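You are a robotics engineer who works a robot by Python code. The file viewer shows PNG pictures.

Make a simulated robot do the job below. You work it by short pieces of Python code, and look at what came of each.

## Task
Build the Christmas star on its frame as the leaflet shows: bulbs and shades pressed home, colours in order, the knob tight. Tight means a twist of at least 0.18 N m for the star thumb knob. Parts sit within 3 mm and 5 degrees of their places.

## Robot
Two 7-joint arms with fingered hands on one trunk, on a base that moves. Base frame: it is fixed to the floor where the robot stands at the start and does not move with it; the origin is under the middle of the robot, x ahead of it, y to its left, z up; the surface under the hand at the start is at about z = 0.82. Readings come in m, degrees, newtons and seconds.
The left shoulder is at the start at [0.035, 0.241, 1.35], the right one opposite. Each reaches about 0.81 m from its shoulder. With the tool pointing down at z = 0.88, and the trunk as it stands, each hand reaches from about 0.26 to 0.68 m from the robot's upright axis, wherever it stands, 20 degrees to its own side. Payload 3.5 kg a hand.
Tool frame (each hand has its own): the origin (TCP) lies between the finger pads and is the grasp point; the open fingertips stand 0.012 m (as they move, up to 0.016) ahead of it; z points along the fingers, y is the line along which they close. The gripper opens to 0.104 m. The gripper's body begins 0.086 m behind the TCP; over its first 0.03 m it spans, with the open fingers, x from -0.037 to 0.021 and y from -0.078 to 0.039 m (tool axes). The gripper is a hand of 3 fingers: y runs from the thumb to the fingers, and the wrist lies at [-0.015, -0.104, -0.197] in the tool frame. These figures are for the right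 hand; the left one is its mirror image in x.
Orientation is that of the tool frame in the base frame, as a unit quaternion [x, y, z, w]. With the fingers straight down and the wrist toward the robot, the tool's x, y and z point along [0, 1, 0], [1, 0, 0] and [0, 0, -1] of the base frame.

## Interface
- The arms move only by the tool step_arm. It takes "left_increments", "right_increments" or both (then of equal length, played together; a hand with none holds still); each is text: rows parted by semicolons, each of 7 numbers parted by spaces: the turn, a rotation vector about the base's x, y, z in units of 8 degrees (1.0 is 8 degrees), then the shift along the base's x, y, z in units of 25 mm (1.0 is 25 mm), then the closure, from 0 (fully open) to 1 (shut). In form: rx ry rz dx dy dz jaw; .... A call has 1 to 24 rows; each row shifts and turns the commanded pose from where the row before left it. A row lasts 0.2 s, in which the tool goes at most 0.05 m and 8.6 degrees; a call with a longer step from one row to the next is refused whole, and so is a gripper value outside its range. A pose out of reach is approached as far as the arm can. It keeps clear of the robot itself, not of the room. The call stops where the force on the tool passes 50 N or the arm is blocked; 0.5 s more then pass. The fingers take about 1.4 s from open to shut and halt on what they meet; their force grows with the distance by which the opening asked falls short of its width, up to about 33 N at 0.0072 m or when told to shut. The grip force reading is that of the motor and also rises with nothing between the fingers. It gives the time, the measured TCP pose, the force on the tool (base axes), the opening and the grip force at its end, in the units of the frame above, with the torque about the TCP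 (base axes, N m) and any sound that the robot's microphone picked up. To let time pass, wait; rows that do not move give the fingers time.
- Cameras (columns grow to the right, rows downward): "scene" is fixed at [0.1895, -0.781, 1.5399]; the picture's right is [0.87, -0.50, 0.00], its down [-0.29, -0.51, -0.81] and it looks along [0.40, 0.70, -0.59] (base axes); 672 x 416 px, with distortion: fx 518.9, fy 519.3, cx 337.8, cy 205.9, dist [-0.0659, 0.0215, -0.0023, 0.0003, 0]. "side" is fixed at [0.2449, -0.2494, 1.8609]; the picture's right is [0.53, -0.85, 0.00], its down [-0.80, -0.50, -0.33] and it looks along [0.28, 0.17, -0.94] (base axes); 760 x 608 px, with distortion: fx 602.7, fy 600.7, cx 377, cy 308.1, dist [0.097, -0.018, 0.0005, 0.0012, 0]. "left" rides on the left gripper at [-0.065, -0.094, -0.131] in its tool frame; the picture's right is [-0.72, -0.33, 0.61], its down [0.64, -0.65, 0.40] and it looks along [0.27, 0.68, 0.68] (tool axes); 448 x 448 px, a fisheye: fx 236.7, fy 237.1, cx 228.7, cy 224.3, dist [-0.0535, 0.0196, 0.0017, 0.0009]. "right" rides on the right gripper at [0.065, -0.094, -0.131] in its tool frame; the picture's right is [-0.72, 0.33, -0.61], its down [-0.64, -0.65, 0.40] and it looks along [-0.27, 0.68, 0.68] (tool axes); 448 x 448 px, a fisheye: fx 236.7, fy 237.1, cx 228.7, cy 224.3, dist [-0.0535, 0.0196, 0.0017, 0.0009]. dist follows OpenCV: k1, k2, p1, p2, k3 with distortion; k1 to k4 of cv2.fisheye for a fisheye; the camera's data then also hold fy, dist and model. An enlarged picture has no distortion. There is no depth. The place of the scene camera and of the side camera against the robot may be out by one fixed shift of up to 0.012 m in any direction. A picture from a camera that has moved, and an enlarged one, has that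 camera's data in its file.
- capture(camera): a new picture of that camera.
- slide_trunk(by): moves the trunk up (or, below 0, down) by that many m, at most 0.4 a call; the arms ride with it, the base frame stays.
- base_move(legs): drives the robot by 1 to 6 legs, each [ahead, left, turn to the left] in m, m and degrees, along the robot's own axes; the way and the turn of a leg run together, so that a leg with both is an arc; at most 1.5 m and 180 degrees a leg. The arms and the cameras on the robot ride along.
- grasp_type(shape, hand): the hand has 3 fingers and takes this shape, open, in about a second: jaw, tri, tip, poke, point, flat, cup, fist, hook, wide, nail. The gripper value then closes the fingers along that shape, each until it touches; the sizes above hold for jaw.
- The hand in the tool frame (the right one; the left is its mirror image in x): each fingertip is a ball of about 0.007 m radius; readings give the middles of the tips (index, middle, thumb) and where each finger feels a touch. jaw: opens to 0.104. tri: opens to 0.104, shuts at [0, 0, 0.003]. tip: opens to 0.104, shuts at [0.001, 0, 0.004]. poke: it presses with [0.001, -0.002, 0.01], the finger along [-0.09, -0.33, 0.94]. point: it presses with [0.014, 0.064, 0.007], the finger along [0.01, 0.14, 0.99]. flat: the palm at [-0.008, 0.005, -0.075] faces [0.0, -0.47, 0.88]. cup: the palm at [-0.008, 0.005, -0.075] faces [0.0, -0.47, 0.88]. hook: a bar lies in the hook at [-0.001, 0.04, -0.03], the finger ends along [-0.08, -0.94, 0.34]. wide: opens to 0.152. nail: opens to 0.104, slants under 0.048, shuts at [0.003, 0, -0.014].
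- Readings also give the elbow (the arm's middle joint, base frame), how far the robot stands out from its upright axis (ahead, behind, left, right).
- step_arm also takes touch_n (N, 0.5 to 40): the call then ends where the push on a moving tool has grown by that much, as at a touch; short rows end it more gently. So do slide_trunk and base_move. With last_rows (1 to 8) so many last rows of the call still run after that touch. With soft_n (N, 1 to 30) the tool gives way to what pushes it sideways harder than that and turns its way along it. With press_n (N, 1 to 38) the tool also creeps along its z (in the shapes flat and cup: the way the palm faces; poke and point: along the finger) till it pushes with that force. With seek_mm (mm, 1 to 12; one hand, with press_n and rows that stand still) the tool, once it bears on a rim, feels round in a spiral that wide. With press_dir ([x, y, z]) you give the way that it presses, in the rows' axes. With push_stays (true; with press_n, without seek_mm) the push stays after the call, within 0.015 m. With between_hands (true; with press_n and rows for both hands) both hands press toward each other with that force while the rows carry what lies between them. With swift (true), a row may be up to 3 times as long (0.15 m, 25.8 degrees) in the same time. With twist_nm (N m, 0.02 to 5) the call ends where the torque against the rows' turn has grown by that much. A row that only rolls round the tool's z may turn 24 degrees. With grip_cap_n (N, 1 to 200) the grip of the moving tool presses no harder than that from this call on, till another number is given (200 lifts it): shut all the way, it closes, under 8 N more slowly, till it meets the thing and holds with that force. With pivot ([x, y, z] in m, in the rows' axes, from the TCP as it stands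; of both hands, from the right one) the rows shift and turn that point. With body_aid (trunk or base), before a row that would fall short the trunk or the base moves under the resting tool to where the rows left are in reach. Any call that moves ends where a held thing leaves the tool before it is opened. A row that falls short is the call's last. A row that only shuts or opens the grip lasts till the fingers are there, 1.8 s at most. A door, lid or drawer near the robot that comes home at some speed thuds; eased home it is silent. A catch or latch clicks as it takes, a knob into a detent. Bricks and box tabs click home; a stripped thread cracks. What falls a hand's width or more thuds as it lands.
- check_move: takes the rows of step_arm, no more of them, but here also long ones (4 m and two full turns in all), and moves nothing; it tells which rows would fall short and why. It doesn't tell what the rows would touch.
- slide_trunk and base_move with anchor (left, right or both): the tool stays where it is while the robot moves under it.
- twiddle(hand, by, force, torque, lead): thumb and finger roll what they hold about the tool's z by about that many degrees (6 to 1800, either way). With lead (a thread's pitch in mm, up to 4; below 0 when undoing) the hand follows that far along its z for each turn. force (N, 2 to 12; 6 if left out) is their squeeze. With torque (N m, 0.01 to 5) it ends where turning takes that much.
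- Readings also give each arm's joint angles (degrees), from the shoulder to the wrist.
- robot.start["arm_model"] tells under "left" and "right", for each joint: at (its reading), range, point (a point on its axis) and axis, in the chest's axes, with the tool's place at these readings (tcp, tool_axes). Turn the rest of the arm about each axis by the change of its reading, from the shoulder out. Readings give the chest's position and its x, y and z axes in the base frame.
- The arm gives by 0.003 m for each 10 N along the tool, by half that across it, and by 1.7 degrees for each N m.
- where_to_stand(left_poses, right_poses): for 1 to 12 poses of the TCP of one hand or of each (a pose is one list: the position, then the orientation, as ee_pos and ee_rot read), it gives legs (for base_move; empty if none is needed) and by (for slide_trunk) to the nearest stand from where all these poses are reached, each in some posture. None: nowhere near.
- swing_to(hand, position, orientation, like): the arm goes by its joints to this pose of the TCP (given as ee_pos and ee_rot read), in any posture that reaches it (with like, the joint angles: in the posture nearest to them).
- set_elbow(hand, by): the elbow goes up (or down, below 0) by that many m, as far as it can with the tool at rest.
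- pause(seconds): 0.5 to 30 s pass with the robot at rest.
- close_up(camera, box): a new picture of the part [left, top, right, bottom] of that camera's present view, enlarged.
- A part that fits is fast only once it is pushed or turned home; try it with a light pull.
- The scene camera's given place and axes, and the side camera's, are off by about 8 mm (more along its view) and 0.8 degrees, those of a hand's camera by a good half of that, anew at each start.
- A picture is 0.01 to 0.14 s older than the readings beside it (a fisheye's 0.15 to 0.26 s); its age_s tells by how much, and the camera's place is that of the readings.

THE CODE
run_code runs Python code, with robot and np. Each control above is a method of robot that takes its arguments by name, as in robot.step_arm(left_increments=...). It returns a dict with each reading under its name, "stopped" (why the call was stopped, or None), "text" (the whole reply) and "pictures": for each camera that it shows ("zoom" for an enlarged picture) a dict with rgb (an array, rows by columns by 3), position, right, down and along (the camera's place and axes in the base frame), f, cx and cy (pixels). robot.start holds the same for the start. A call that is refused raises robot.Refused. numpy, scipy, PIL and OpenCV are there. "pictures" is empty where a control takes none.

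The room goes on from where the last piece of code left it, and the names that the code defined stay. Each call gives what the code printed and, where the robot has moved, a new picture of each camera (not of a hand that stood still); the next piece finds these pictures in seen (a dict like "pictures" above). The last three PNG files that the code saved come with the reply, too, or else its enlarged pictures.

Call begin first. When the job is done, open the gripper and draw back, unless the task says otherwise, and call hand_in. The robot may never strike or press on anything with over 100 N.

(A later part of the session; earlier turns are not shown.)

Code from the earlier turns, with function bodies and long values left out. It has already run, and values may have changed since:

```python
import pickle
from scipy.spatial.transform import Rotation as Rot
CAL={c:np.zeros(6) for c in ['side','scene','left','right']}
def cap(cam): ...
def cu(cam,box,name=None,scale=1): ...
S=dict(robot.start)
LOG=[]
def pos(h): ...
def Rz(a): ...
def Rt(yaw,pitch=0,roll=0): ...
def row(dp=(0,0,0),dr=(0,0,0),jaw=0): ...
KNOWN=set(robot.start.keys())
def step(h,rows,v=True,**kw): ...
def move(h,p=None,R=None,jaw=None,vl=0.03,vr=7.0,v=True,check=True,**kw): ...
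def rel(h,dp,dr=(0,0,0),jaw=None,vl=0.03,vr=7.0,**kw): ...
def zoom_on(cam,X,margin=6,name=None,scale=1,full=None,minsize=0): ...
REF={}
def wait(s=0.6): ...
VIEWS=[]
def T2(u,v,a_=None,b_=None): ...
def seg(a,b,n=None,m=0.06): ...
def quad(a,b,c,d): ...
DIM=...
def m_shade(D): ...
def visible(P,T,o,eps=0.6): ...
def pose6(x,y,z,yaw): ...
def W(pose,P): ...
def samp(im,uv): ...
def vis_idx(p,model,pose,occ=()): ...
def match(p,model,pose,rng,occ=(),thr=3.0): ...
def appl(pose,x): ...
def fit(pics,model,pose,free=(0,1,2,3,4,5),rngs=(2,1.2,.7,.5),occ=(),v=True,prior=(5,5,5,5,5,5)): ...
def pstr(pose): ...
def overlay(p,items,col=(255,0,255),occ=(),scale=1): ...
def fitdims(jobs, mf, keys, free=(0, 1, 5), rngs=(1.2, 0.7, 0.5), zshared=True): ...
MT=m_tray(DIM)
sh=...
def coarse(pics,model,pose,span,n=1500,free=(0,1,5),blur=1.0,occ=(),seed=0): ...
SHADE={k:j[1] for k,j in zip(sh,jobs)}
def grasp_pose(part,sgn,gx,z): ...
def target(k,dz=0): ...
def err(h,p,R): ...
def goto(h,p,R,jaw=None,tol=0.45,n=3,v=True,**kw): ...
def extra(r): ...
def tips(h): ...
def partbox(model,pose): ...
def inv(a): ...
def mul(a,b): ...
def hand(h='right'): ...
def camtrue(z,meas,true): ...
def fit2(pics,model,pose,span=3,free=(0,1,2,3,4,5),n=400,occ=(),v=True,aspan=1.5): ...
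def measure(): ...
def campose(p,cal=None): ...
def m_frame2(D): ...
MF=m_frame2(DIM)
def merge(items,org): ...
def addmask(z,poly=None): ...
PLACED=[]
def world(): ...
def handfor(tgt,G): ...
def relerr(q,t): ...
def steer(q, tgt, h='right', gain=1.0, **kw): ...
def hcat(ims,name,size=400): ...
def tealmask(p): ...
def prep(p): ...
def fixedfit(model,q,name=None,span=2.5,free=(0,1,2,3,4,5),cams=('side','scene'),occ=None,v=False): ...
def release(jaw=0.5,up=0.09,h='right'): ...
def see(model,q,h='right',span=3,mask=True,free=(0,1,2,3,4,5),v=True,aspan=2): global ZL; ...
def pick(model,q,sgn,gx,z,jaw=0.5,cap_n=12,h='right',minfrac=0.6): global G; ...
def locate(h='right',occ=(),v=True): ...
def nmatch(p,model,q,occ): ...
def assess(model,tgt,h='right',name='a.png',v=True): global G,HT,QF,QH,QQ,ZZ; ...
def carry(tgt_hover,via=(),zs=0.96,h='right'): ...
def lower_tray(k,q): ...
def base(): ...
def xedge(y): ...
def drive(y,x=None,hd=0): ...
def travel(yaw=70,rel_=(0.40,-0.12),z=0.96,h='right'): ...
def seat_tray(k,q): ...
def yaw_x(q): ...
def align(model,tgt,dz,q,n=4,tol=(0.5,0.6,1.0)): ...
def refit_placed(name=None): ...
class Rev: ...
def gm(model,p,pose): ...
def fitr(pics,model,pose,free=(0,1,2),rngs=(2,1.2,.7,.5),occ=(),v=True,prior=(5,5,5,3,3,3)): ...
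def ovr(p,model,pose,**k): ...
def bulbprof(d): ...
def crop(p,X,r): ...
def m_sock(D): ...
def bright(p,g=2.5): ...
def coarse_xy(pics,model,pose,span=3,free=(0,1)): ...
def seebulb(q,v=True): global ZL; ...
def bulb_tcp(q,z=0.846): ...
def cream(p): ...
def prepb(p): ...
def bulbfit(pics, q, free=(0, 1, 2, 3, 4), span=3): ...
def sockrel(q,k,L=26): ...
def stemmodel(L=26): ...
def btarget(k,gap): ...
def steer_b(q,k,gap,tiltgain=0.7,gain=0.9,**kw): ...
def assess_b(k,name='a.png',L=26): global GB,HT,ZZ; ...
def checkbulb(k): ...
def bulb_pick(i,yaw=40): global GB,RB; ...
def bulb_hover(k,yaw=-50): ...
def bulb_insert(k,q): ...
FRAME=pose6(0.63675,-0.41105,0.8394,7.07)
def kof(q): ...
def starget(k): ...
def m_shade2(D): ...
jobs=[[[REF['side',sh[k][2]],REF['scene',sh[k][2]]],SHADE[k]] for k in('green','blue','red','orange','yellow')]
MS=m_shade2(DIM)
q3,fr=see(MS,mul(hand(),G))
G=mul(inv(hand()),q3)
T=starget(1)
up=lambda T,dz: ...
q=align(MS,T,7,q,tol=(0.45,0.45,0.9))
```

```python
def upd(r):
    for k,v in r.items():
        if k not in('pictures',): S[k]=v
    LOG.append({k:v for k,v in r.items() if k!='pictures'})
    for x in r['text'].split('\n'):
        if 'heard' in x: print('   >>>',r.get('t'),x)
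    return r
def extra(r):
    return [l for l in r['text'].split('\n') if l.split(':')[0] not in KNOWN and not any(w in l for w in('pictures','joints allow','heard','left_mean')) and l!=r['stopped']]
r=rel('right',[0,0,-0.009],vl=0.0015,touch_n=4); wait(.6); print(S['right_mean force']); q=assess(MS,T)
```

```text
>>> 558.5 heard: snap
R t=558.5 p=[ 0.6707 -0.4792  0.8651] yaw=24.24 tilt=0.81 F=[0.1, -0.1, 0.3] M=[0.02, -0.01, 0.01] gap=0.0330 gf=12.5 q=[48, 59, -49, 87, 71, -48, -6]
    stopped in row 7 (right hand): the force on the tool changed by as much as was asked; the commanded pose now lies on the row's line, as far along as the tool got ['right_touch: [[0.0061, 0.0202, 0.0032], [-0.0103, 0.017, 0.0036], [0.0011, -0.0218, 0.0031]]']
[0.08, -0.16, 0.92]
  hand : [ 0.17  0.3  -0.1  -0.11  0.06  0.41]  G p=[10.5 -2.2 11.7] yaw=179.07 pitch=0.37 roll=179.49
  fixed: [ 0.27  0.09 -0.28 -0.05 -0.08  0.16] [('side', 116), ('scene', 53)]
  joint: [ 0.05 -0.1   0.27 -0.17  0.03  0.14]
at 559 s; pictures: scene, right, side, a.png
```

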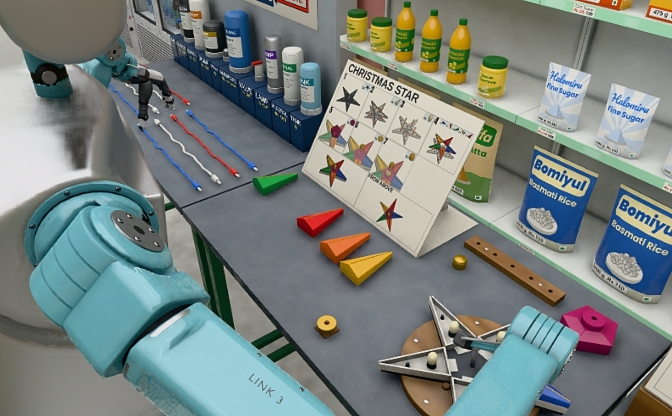

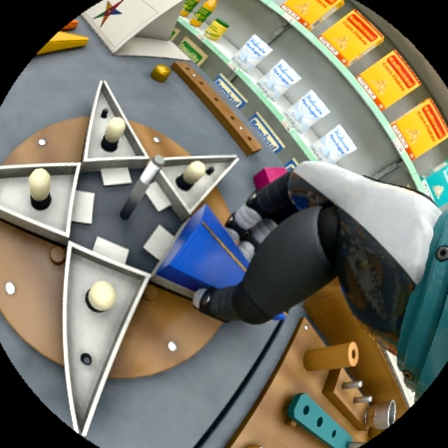

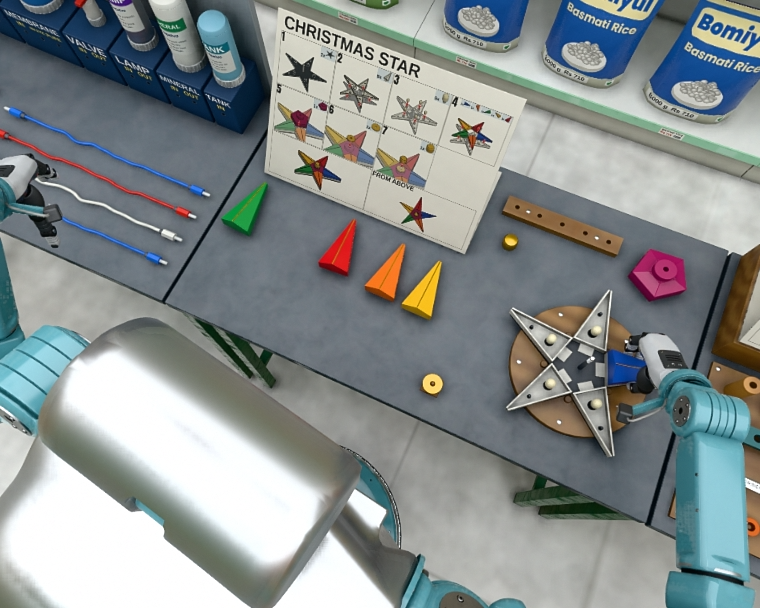

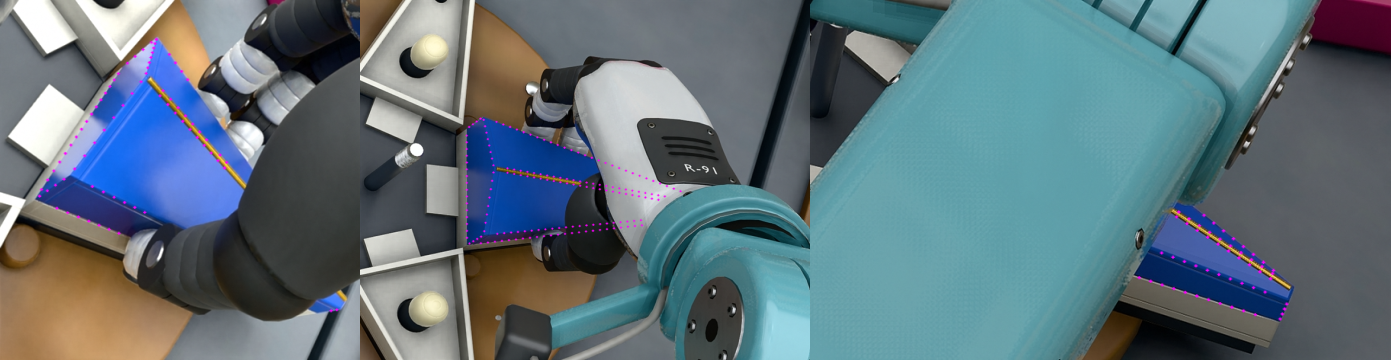

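```python
def press_release(model,T,n=8,jaw=0.47):
    r=step('right',[row(jaw=1.0)]*5,press_n=n,v=False); wait(.5); print('pressed',S['right_mean force']); q=assess(model,T)
    for i in range(10):
        if S['right_mean force'][2]<2.0: break
        r=step('right',[row([0,0,0.001],jaw=1.0)],v=False); wait(.5)
    e=relerr(q,T)
    if abs(e[2])>1.0 or abs(e[4])>1.2: raise RuntimeError('not home')
    release(jaw); PLACED.append((model,T))
press_release(MS,T)
travel(80,(0.42,-0.15)); drive(-0.05); refit_placed()
move('right',[0.59,-0.05,0.94],Rt(97),v=False)
pick(MS,SHADE['orange'],1,11,0.8365,jaw=0.49)
```

```text
pressed [-0.12, -1.32, 6.86]
  hand : [ 0.21  0.37 -0.14 -0.09  0.01  0.45]  G p=[11.8 -1.2  9.6] yaw=179.09 pitch=0.25 roll=179.38
  fixed: [ 0.21  0.15 -0.25 -0.06 -0.12  0.15] [('side', 115), ('scene', 54)]
  joint: [ 0.11  0.09  0.06 -0.12 -0.05  0.23]
base [ 0.1112 -0.0544 -0.2   ] None []
1 tray [-0.74  0.09 -0.07  0.4   0.15 -1.21] [70, 70]
3 tray [-0.71  0.08  0.28  0.34  0.12  0.18] [102, 153]
0 tray [-0.36  0.69  0.34 -0.38  0.03 -0.07] [197, 214]
2 hidden [14, 157]
4 hidden [0, 238]
1 shade [-0.75  0.21 13.79  0.22  0.13  0.28] [193, 173]
  seen [-0.2   0.89  0.31 -0.1  -0.09  0.19] match 111/115
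  seen [-0.44 -0.87 -0.05  0.08  0.11  0.06] match 97/97
  seen [-0.44  0.16 -1.08 -0.05 -0.06 -0.33] match 79/79
R t=580.7 p=[ 0.6069 -0.0455  0.8355] yaw=96.99 tilt=0.36 F=[0.2, -0.2, -0.3] M=[0.0, 0.02, 0.0] gap=0.0536 gf=0.0 q=[61, 13, -63, 69, 81, -69, -55]
R t=583.9 p=[ 0.6066 -0.0453  0.8671] yaw=96.88 tilt=0.36 F=[-0.8, -0.4, -0.5] M=[-0.02, -0.02, -0.02] gap=0.0331 gf=12.5 q=[64, 14, -64, 73, 82, -70, -52]
    None ['right_touch: [[0.007, 0.0205, 0.0041], [-0.0096, 0.0155, 0.0037], [0.0007, -0.0221, 0.0035]]']
  seen [-0.49 -1.21 -1.59  0.65 -0.63  0.52] match 80/80
  in hand p=[11.8 -1.3 14.4] yaw=179.43 pitch=0.33 roll=-179.42
at 585 s; pictures: scene, right, left, side, a.png
```

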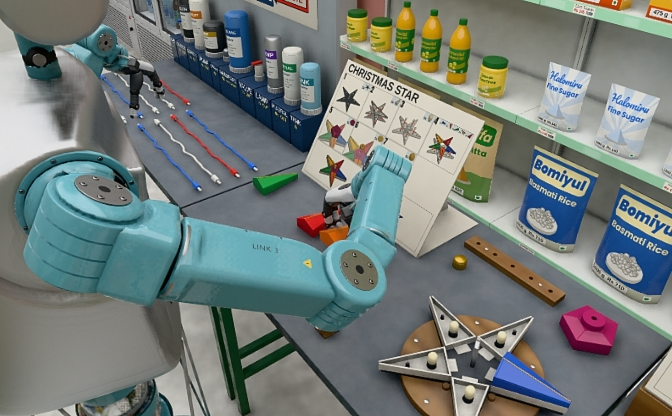

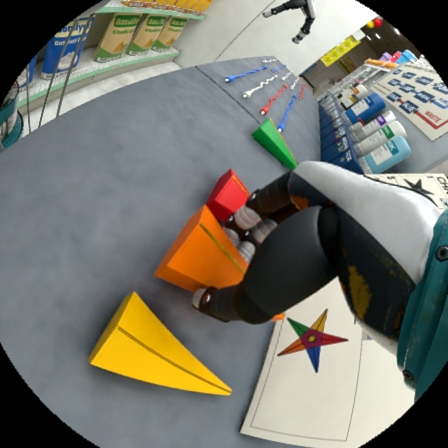

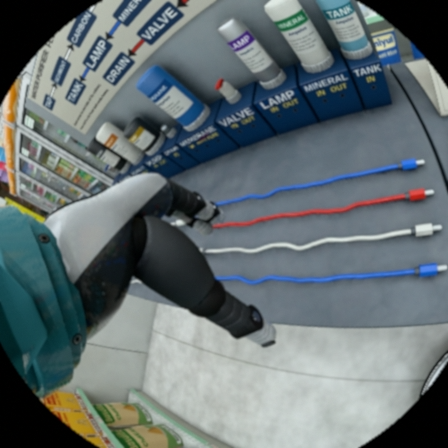

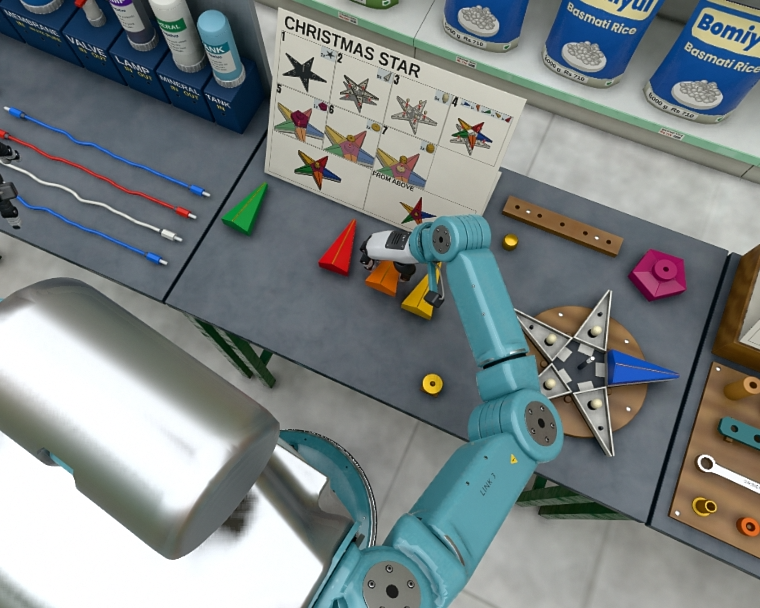

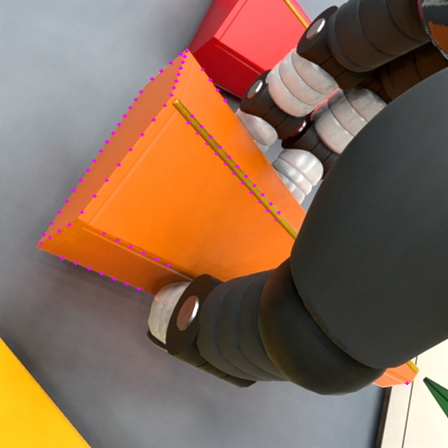

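```python
def refit_placed(v=True):
    shaded={kof(q):i for i,(m,q) in enumerate(PLACED) if m is MS}; out=[]
    for i,(m,q) in enumerate(PLACED):
        k=kof(q)
        if m is MT and k in shaded: continue
        oc=[(MF,FRAME)]+PLACED[:i]+PLACED[i+1:]
        zz=[tealmask(zoom_on(c,partbox(m,q),6)) for c in('side','scene')]
        nv=[nmatch(p,m,q,oc) for p in zz]
        if min(len(vis_idx(p,m,q,oc)) for p in zz)<50: out.append('%d hidden'%k); continue
        q=fit(zz,m,q,rngs=(1.5,1,.6,.4),occ=oc,v=False); PLACED[i]=(m,q); out.append('%d %s %s %s'%(k,'tray' if m is MT else 'shade',relerr(q,target(k)).round(2),[nmatch(p,m,q,oc) for p in zz]))
    for i,(m,q) in enumerate(PLACED):
        if m is MT and kof(q) in shaded:
            s=PLACED[shaded[kof(q)]][1]; PLACED[i]=(m,(W(s,[0,0,-13.5]),s[1]))
    if v: print('\n'.join(out))
def hover_shade(k,via=()):
    T=starget(k); carry(up(T,30),via=via,zs=0.965); q=assess(MS,T); steer(q,up(T,16)); q=assess(MS,T); steer(q,up(T,7),touch_n=3); q=assess(MS,T)
    return T,align(MS,T,7,q,tol=(0.55,0.5,0.9))
move('right',pos('right')+[0,0,0.09],v=False); move('right',[0.52,-0.02,0.965],Rt(60),v=False); wait(.5); refit_placed()
travel(20,(0.42,-0.22),z=0.965)
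T,q=hover_shade(2,via=[((0.53,-0.38),-15)])
```

```text
3 tray [-0.71  0.04  0.09  0.34  0.06  0.09] [133, 224]
0 tray [-0.36  0.68  0.36 -0.38  0.04 -0.06] [235, 215]
2 tray [-0.58 -0.68  0.03  0.82  0.28 -0.39] [229, 157]
4 tray [-0.6  -0.31  0.41  0.27 -0.09  0.11] [228, 235]
1 shade [-0.79  0.06 13.93  0.22  0.09  0.25] [194, 172]
R t=596.1 p=[ 0.5813 -0.464   0.8972] yaw=-46.82 tilt=0.73 F=[-0.1, -0.4, -0.6] M=[0.04, 0.01, 0.05] gap=0.0335 gf=11.7 q=[42, 67, -47, 116, 33, -88, 89] [0.2705, -0.5625, 1.1086]
  hand : [-0.84  0.32 31.04 -1.21  2.27 -0.45]  G p=[10.4  0.  13.1] yaw=-179.45 pitch=-1.44 roll=179.85
  fixed: [-1.02  0.06 31.47 -1.25  1.67 -1.03] [('scene', 146)]
  joint: [-0.55  0.62 29.94 -1.33  2.34 -1.26]
  hand : [-0.01 -0.37 18.05  1.06 -0.26  0.53]  G p=[11.4 -0.4 13.5] yaw=179.68 pitch=-1.46 roll=179.79
  fixed: [-0.04 -0.61 18.84  1.1  -0.66  0.2 ] [('side', 16), ('scene', 133)]
  joint: [ 0.33  0.13 16.9   0.94 -0.17  0.05]
  hand : [ 0.35 -0.84  7.43  0.26 -0.28  0.55]  G p=[12.  -0.5 12.2] yaw=179.54 pitch=-1.35 roll=179.71
  fixed: [ 0.61 -1.08  5.08  0.15 -3.69 -0.34] [('side', 19), ('scene', 125)]
  joint: [ 0.39 -0.95  7.92  0.3  -0.6   0.42]
  hand : [-0.58 -0.11  7.68 -0.6   0.42 -0.13]  G p=[12.2 -0.2 13.4] yaw=-179.96 pitch=-1.55 roll=179.51
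  fixed: [-0.42  0.41  5.03 -0.9  -2.99  0.43] [('side', 12), ('scene', 128)]
  joint: [-0.48 -0.15  8.09 -0.54  0.05 -0.25]
  hand : [-0.47 -0.07  6.36 -0.12  0.38 -0.02]  G p=[11.8  0.3 12.9] yaw=-179.73 pitch=-1.57 roll=179.63
  fixed: [-0.08 -0.34  4.16 -0.11 -3.13 -0.79] [('side', 14), ('scene', 128)]
  joint: [-0.45 -0.21  6.81 -0.02  0.15 -0.12]
at 601 s; pictures: scene, right, side, a.png
```

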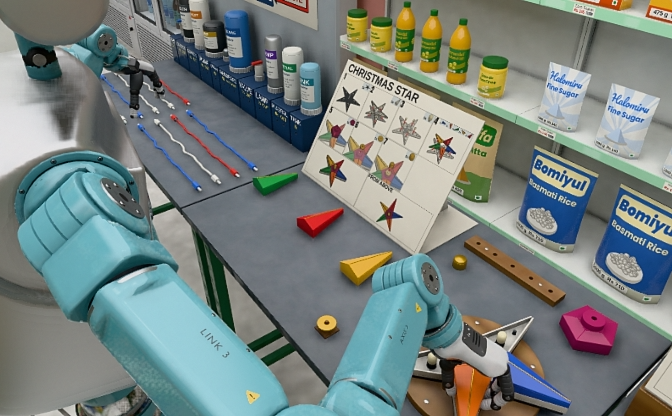

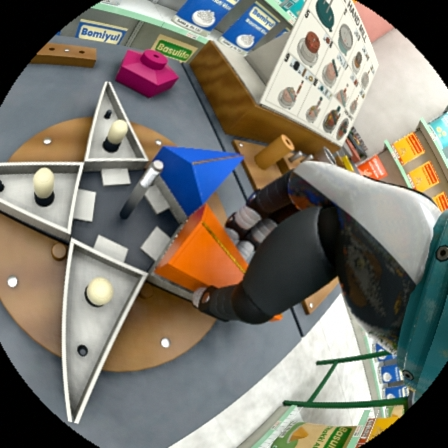

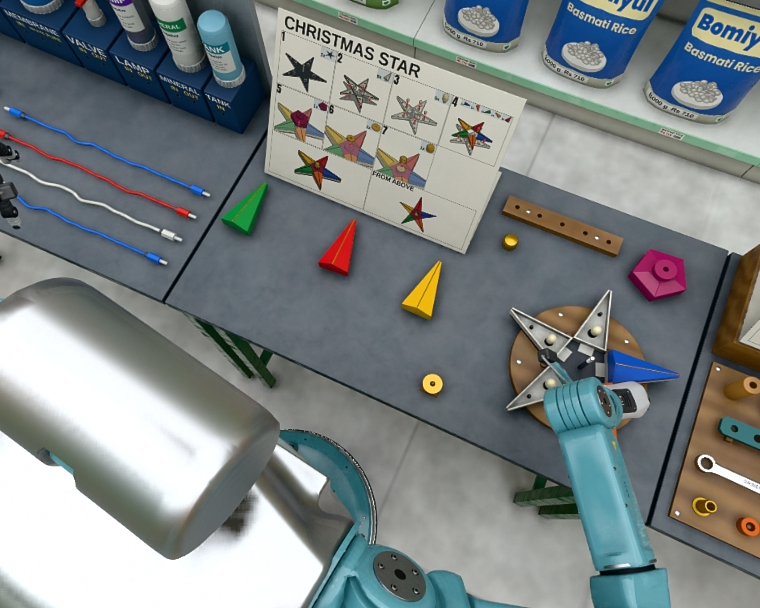

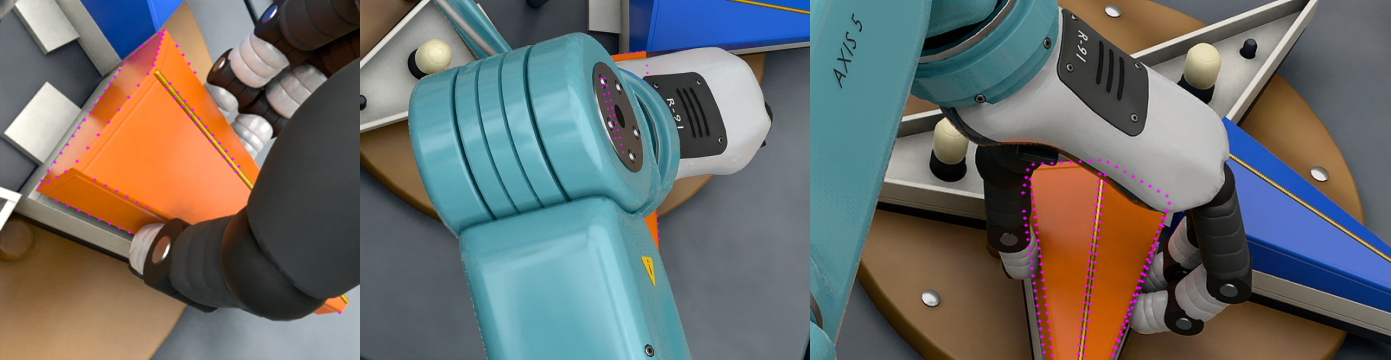

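```python
def seat_shade(T,q):
    h=relerr(q,T)[2]
    r=rel('right',[0,0,-(h+2.5)/1000],vl=0.0015,touch_n=4,v=False); wait(.6); print(S['right_mean force'],bool(r['stopped'])); q=assess(MS,T)
    if relerr(q,T)[2]>2.2: raise RuntimeError('lip not in')
    press_release(MS,T)
seat_shade(T,q)
```

```text
>>> 603.4 heard: snap
R t=603.4 p=[ 0.581  -0.465   0.8665] yaw=-46.05 tilt=1.40 F=[-0.5, 0.3, 2.2] M=[-0.01, -0.02, -0.01] gap=0.0334 gf=12.6 q=[40, 65, -49, 112, 28, -86, 89]
    stopped in row 8 (right hand): the force on the tool changed by as much as was asked; the commanded pose now lies on the row's line, as far along as the tool got ['right_touch: [[0.0074, 0.0201, 0.0047], [-0.0105, 0.017, 0.0042], [0.0017, -0.0219, 0.003]]']
[-0.39, -0.08, 1.0] True
  hand : [ 0.06  1.01 -0.19 -0.27  0.25  0.16]  G p=[12.4  0.2 12.9] yaw=-179.56 pitch=-1.48 roll=179.87
  fixed: [ 0.43  1.46 -3.93 -0.51 -4.06  0.69] [('side', 15), ('scene', 102)]
  joint: [ 0.03  0.86  0.33 -0.13  0.09  0.09]
pressed [-2.37, -0.03, 7.68]
  hand : [-0.06  1.23 -0.25 -0.34  0.33  0.25]  G p=[12.9 -1.1 13.5] yaw=-179.82 pitch=-1.34 roll=179.71
  fixed: [-0.38  1.97 -1.06 -0.29 -0.4   0.91] [('side', 16), ('scene', 92)]
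  joint: [ 0.17  1.75 -0.78 -0.24  0.25  0.49]
at 613 s; pictures: scene, right, side, a.png
```

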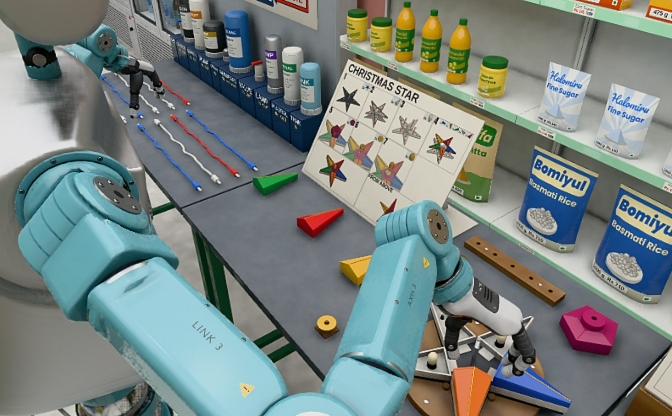

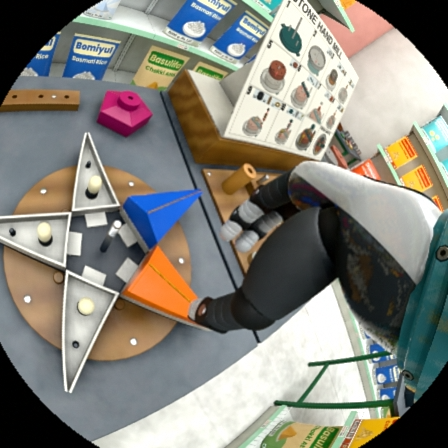

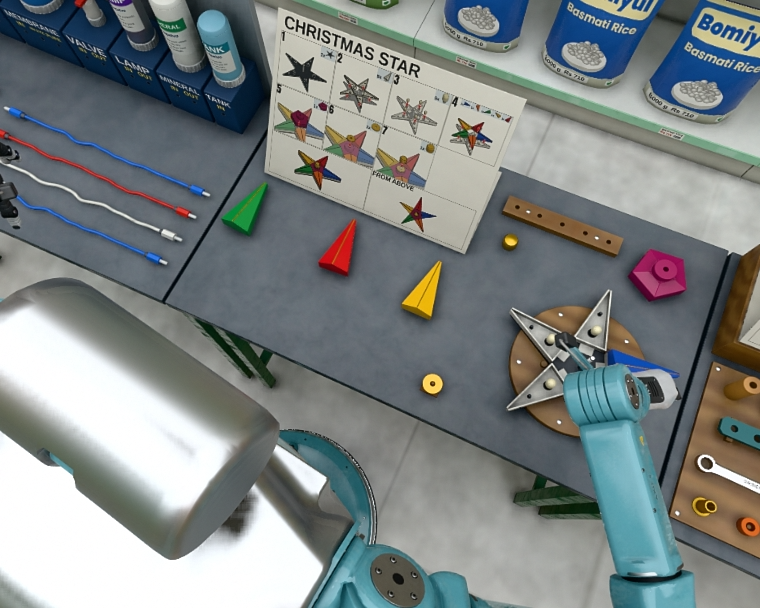

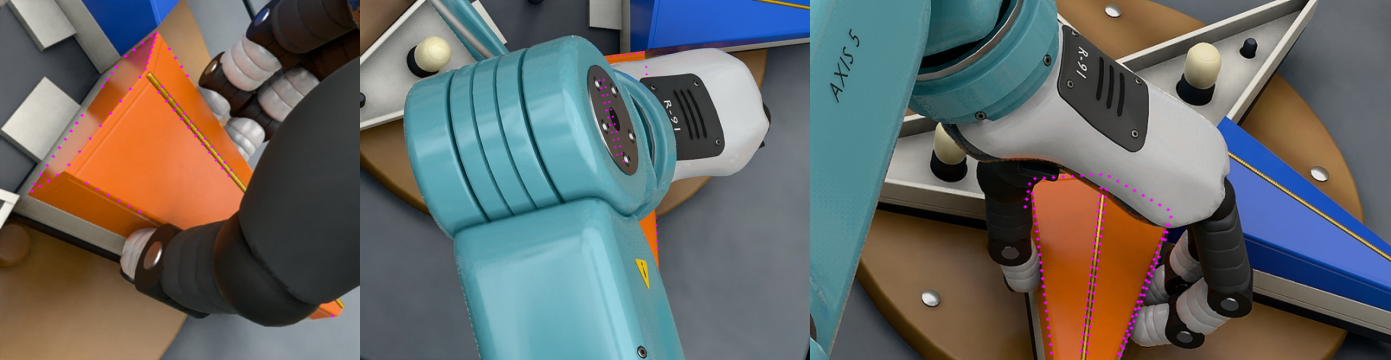

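```python
a=cu('side',[120,0,300,150],'a.png'); b=cu('scene',[235,20,345,160],'b.png')
```

```text
at 613 s; pictures: a.png, b.png
```

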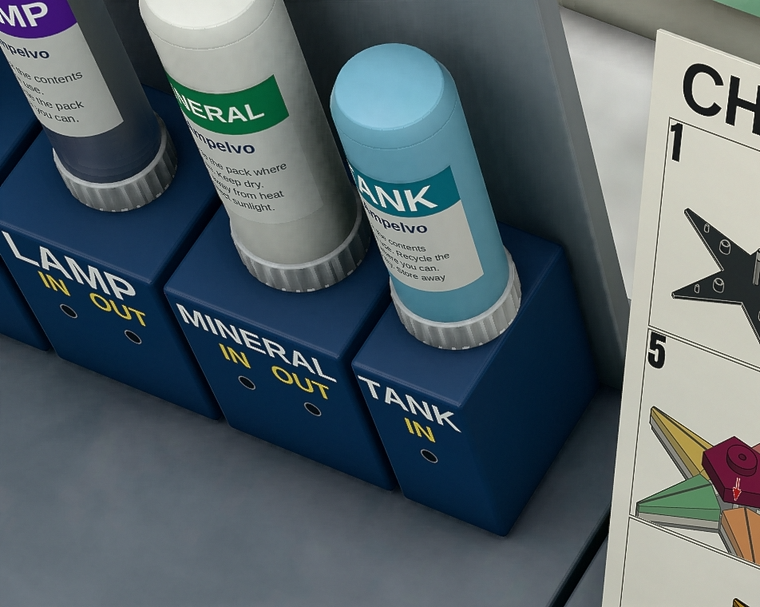

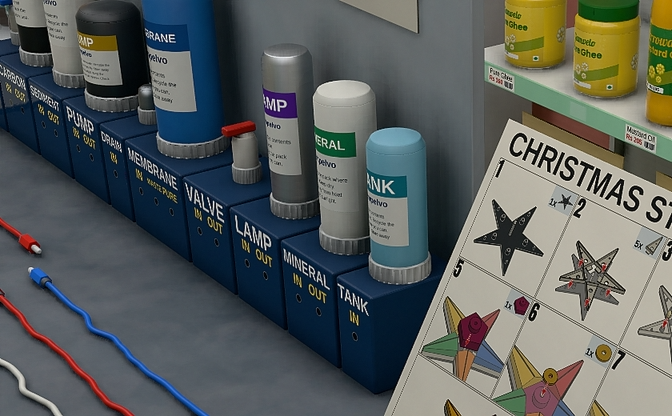

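```python
for k,(u,v) in {'block bottom':((505,535),(378,394)),'block top':((462,410),(374,300)),'cyl top':((391,82),(397,137)),'min top corner':((345,358),(337,275))}.items(): print(k,*T2(u,v,a,b))
p,R=grasp_pose(SHADE['green'],-1,11,0.8365); print(p,'cam',p+R@[0.065,-0.094,-0.131],'wrist',p+R@[-0.015,-0.104,-0.197])
```

```text
block bottom [0.723  0.3644 0.8195] [0.79, 0.79]
block top [0.7224 0.3625 0.9159] [0.97, 0.97]
cyl top [0.7702 0.3987 1.0448] [0.52, 0.52]
min top corner [0.7159 0.4239 0.9168] [0.21, 0.21]
[0.5786 0.2499 0.8365] cam [0.6373 0.348  0.9675] wrist [0.5568 0.3527 1.0335]
at 613 s; pictures: none, as the robot has not moved
```

```python
travel(-10,(0.38,-0.33),z=0.965); drive(0.76,x=xedge(0.76)-0.275); refit_placed()
move('right',[0.52,0.27,0.94],Rt(-55)); print(S['right_elbow'])
pick(MS,SHADE['green'],-1,11,0.8365,jaw=0.47); print(S['right_elbow'])
```

```text
Traceback (most recent call last):
  File "code74", line 2, in <module>
    travel(-10,(0.38,-0.33),z=0.965); drive(0.76,x=xedge(0.76)-0.275); refit_placed()
    ~~~~~~^^^^^^^^^^^^^^^^^^^^^^^^^^
  File "code36", line 13, in travel
    p=Rz(b[2])@[*rel_,0]+[b[0],b[1],z]; move(h,p,Rt(yaw+b[2]),v=False)
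                                        ~~~~^^^^^^^^^^^^^^^^^^^^^^^^^^
  File "code8", line 33, in move
    if 'every row is in reach' not in c['text']: raise RuntimeError(c['text'].split('\n')[0])
                                                 ^^^^^^^^^^^^^^^^^^^^^^^^^^^^^^^^^^^^^^^^^^^^
RuntimeError: right hand would fall short: row 7 (row 7: joint 4 at its end (1 is at the shoulder); short by 0.005 m and 1.0 degrees; the last pose is in reach with the trunk moved by 0.05 m; with body_aid the robot looks for a place from which the rows are in reach)
at 613 s; pictures: scene, side
```

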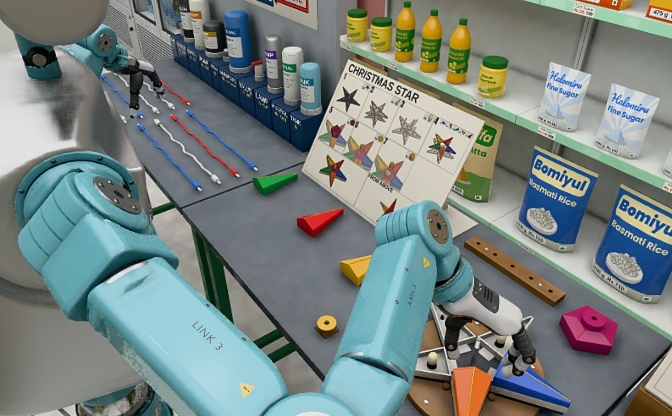

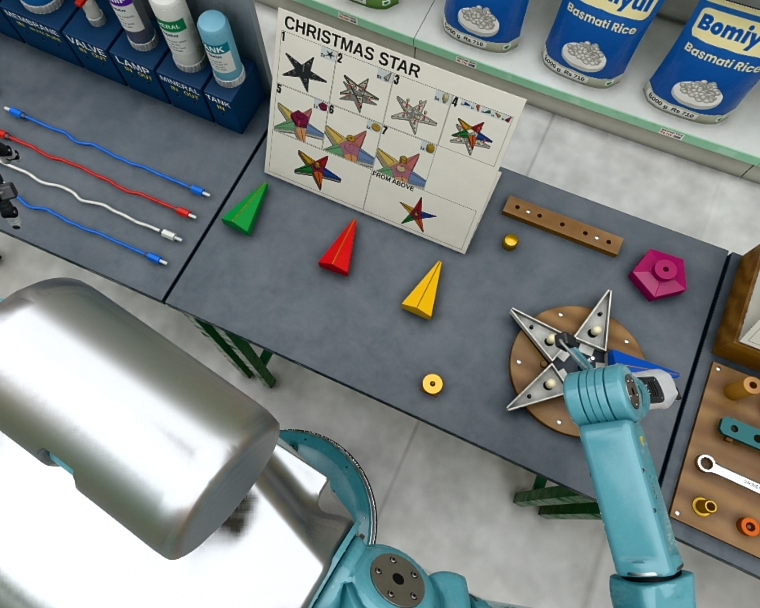

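```python
travel(-15,(0.43,-0.35),z=0.96); drive(0.76,x=xedge(0.76)-0.275); refit_placed()
move('right',[0.52,0.27,0.94],Rt(-55)); print(S['right_elbow'])
pick(MS,SHADE['green'],-1,11,0.8365,jaw=0.47); print(S['right_elbow'])
```

```text
base [0.0179 0.7558 0.6   ] None []
3 tray [-1.03  0.15  0.1   0.52  0.01  0.12] [259, 218]
0 tray [-0.09  0.76  0.36 -0.2   0.06 -0.04] [234, 215]
4 tray [-0.62 -0.44  0.43  0.44 -0.03  0.13] [227, 233]
1 shade [-0.59  0.61 13.86  0.38  0.16  0.26] [191, 173]
2 shade [-0.47  0.08 13.52  0.95  0.65  0.03] [180, 139]
R t=621.5 p=[0.5185 0.2718 0.9418] yaw=-54.72 tilt=0.36 F=[-0.4, -0.5, 0.7] M=[0.0, 0.0, 0.0] gap=0.0543 gf=0.0 q=[47, 67, -40, 103, 37, -90, 80]
[0.1858, 0.2436, 1.1183]
  seen [-1.46  0.01 -1.03  0.4  -0.58 -0.01] match 123/144
  seen [-1.04  0.07  1.63  0.1   0.15  0.22] match 110/118
  seen [ 2.56 -0.92 -3.32 -0.23 -0.04  0.3 ] match 100/105
R t=628.2 p=[0.5741 0.2496 0.8354] yaw=-85.76 tilt=0.26 F=[0.4, -0.1, -0.6] M=[0.0, -0.02, -0.01] gap=0.0543 gf=0.0 q=[55, 42, -46, 63, 21, -91, 97]
R t=631.2 p=[0.5747 0.251  0.8653] yaw=-85.76 tilt=0.26 F=[-0.4, 0.0, -0.3] M=[0.02, 0.01, -0.02] gap=0.0366 gf=12.4 q=[56, 44, -44, 66, 22, -95, 95]
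    None ['right_touch: [[0.0046, 0.0178, 0.0031], [-0.0119, 0.0212, 0.0036], [-0.0013, -0.0229, 0.0022]]']
  seen [-0.91 -0.49 -1.43 -1.26 -0.75  1.91] match 108/108
  in hand p=[-7.3  1.1 16.1] yaw=1.47 pitch=0.98 roll=-177.69
[0.2737, 0.3219, 1.0733]
at 632 s; pictures: scene, right, left, side, a.png
```

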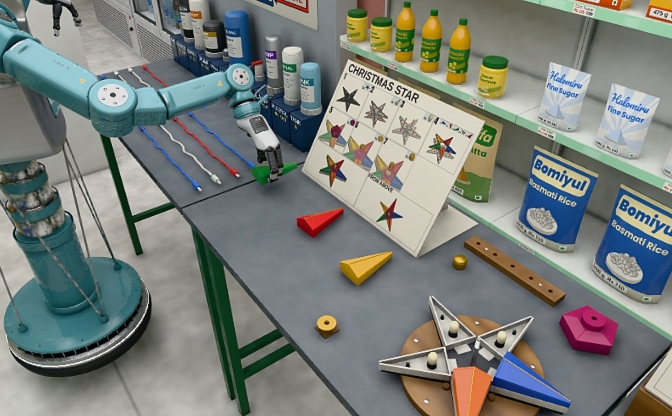

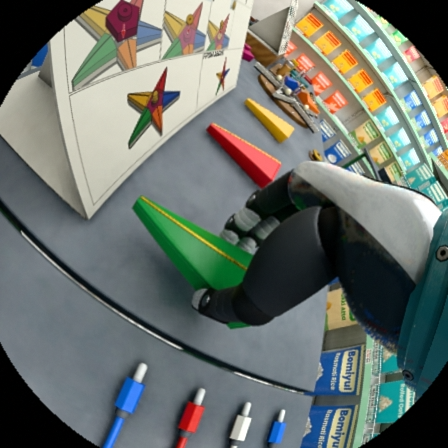

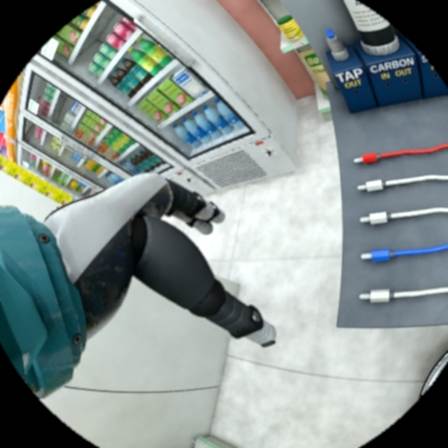

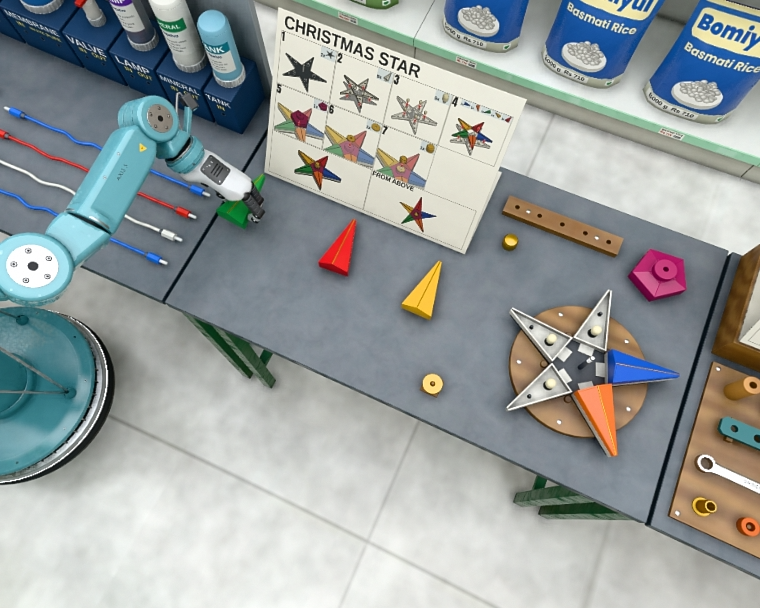

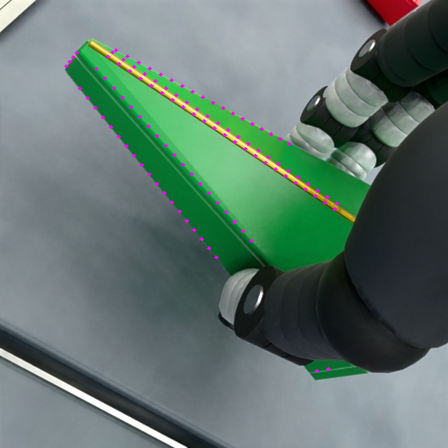

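```python
Ms=[mul(inv((v[0]['tcp'],v[0]['R'])),campose(v[0])) for v in VIEWS]
print(np.mean([m[0] for m in Ms],0)*1000,np.std([m[0] for m in Ms],0)*1000)
MOUNT=(np.mean([m[0] for m in Ms],0),Rot.from_matrix([m[1] for m in Ms]).mean().as_matrix())
def hpose(z): return mul(campose(z),inv(MOUNT))
def assess(model,tgt,h='right',name='a.png',v=True,span=2.0):
    global G,ZZ,QQ,HT
    full=cap(h); q=mul(hpose(full),G); z=addmask(zoom_on(h,partbox(model,q),6,full=full))
    fix,zw,full=locate(h,[(model,q)],False); z['fix']=fix; HT=hpose(z); q=mul(HT,G); occ=[(world(),FRAME)]
    zs=[tealmask(zoom_on(c,partbox(model,q),8)) for c in('side','scene')]
    zs=[p for p in zs if len(vis_idx(p,model,q,occ))>25]
    q=coarse([z]+zs,model,q,(span,span,span,1,1,1),480,free=(0,1,2,3,4,5),blur=0.5,occ=occ)
    q=fit([z]+zs,model,q,rngs=(1.2,.8,.5,.4),v=False,occ=occ); G=mul(inv(HT),q)
    print('  joint:',relerr(q,tgt).round(2),[(p['cam'],nmatch(p,model,q,occ),len(vis_idx(p,model,q,occ))) for p in[z]+zs],'G',pstr(G))
    ZZ=[z]+zs; QQ=q
    if name: hcat([overlay(p,[(model,q)],occ=occ) for p in ZZ],name,360)
    return q
q=mul(hand(),G); zs=[tealmask(zoom_on(c,partbox(MS,q),8)) for c in('side','scene')]; z=addmask(zoom_on('right',partbox(MS,q),6))
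qf=fit2(zs,MS,q,span=4,n=600); print(relerr(qf,q).round(2)); G=mul(inv(hpose(z)),qf); print(pstr(G))
qh=fit([z],MS,qf,rngs=(1,.6,.4)); print(relerr(qh,qf).round(2))
hcat([overlay(z,[(MS,qh)])]+[overlay(p,[(MS,qf)]) for p in zs],'b.png',360)
move('right',[0.56,0.26,0.90],Rt(-75),v=False); move('right',[0.48,0.32,0.95],Rt(-40),v=False)
travel(10,(0.43,-0.25),z=0.965); drive(-0.22)
T=starget(3); carry(up(T,32),zs=0.965); q=assess(MS,T,span=3)
```

```text
[  60.0053  -91.6674 -126.236 ] [0.5889 1.0114 0.8945]
  fit p=[567.  250.4 853.4] yaw=2.20 pitch=-0.07 roll=-0.15 n [(143, 194), (154, 194)] med 0.12
[-0.38  1.39  4.14 -0.62  1.11 -2.58]
p=[-8.5 -0.7 12.9] yaw=2.08 pitch=-0.09 roll=179.83
  fit p=[566.6 251.5 852.7] yaw=2.82 pitch=-1.29 roll=1.96 n [(98, 108)] med 0.04
[-0.38  1.07 -0.73  0.62 -1.21  2.1 ]
base [ 0.1291 -0.2419  0.9   ] None ['right_touch: [[0.005, 0.0182, 0.0029], [-0.0111, 0.0214, 0.0047], [-0.002, -0.0233, 0.0021]]']
R t=647.4 p=[ 0.5735 -0.3763  0.8972] yaw=63.98 tilt=0.16 F=[-0.5, -0.5, -0.6] M=[0.01, 0.0, -0.01] gap=0.0356 gf=12.2 q=[51, 48, -54, 115, 68, -63, -9] [0.3641, -0.693, 1.0579]
  joint: [-2.74  1.5  32.05  0.53 -0.36  1.91] [('right', 89, 108), ('side', 111, 180), ('scene', 102, 142)] G p=[-9.3 -2.3 12.9] yaw=1.82 pitch=0.29 roll=-177.81
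at 647 s; pictures: scene, right, left, side, b.png, a.png
```

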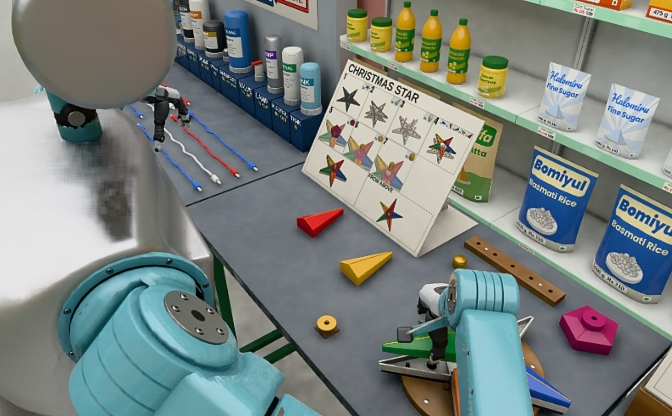

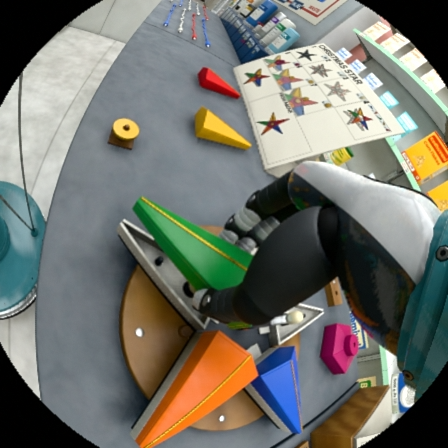

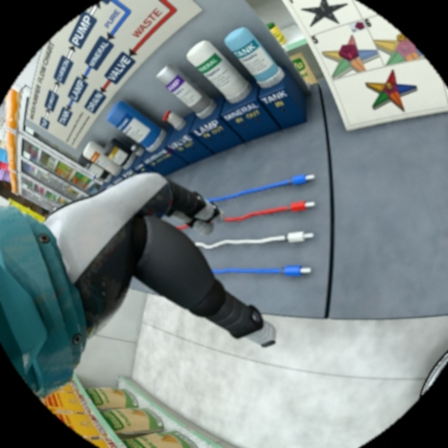

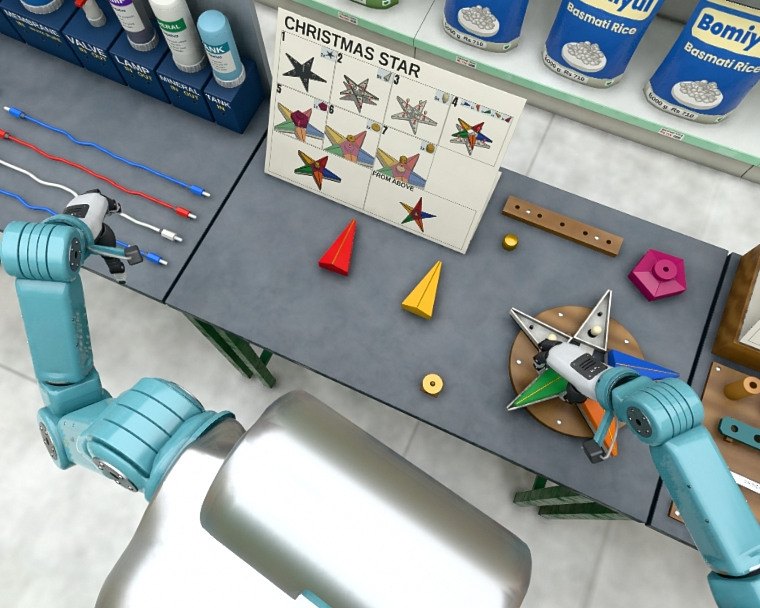

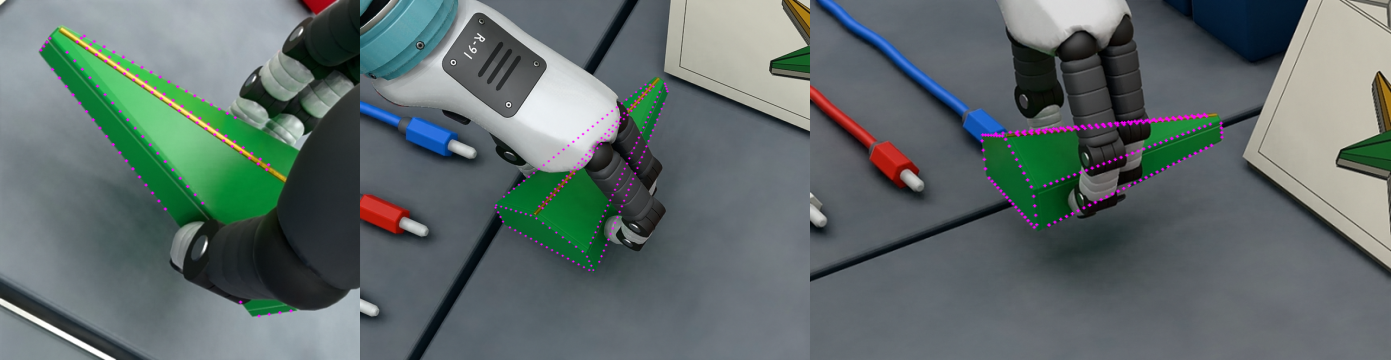

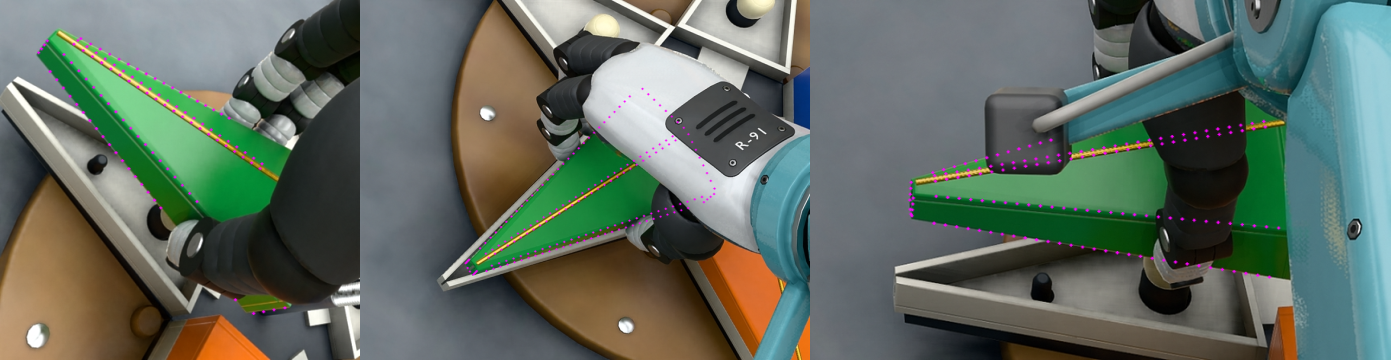

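```python
def m_shade3(D):
    E,T=m_shade2(D); X=[]
    for s in(1,-1):
        a=np.array([D['sx0'],s*(D['sw0']+0.5),D['sh0']]); b=np.array([D['sx1'],s*(D['sw1']+0.5),D['sh1']])
        X+=quad(a+[0,0,.2],b+[0,0,.2],b+[0,0,3],a+[0,0,3])
    return E,np.vstack([T,np.array(X)])
jobs=[[[REF['side',sh[k][2]],REF['scene',sh[k][2]]],SHADE[k]] for k in('green','blue','red','orange','yellow')]
fitdims(jobs,m_shade3,['gz0','gz1','sr0','sh0','sh1','sw0','sw1','sx1'],rngs=(.6,.4)); MSo=MS; MS=m_shade3(DIM); PLACED[:]=[(MS if m is MSo else m,q) for m,q in PLACED]
q=assess(MS,T); steer(q,up(T,17)); q=assess(MS,T); steer(q,up(T,7),touch_n=3); q=assess(MS,T); q=align(MS,T,7,q,tol=(0.55,0.5,0.9))
```

```text
{'gz0': np.float64(35.82), 'gz1': np.float64(12.91), 'sr0': np.float64(35.49), 'sh0': np.float64(21.68), 'sh1': np.float64(11.08), 'sw0': np.float64(28.47), 'sw1': np.float64(2.97), 'sx1': np.float64(83.6)} med 0.0498846257341723
p=[567.6 249.2 823.6] yaw=3.77 pitch=0.00 roll=0.00
p=[566.1 139.  823.6] yaw=9.12 pitch=0.00 roll=0.00
p=[592.9  51.6 823.6] yaw=11.37 pitch=0.00 roll=0.00
p=[596.9 -47.1 823.6] yaw=6.95 pitch=0.00 roll=0.00
p=[ 602.3 -121.1  823.6] yaw=6.66 pitch=0.00 roll=0.00
  joint: [-2.75  1.37 31.98  0.61  0.2   1.75] [('right', 84, 89), ('side', 111, 179), ('scene', 80, 113)] G p=[-9.4 -2.2 13. ] yaw=1.73 pitch=-0.27 roll=-177.98
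  joint: [-0.56 -0.91 17.3  -0.27 -0.52 -1.29] [('right', 89, 89), ('side', 136, 208), ('scene', 60, 89)] G p=[-8.9 -1.8 13. ] yaw=2.06 pitch=0.38 roll=-179.78
  joint: [ 1.32  0.04  6.58  0.21 -0.06  0.18] [('right', 89, 89), ('side', 132, 213), ('scene', 63, 95)] G p=[-9.2 -1.9 13.2] yaw=1.58 pitch=0.32 roll=-179.38
  joint: [ 0.24 -0.16  6.41  0.29  0.   -0.09] [('right', 89, 89), ('side', 133, 213), ('scene', 65, 95)] G p=[-9.2 -1.8 13.2] yaw=1.49 pitch=0.31 roll=-179.62
at 651 s; pictures: scene, right, side, a.png
```

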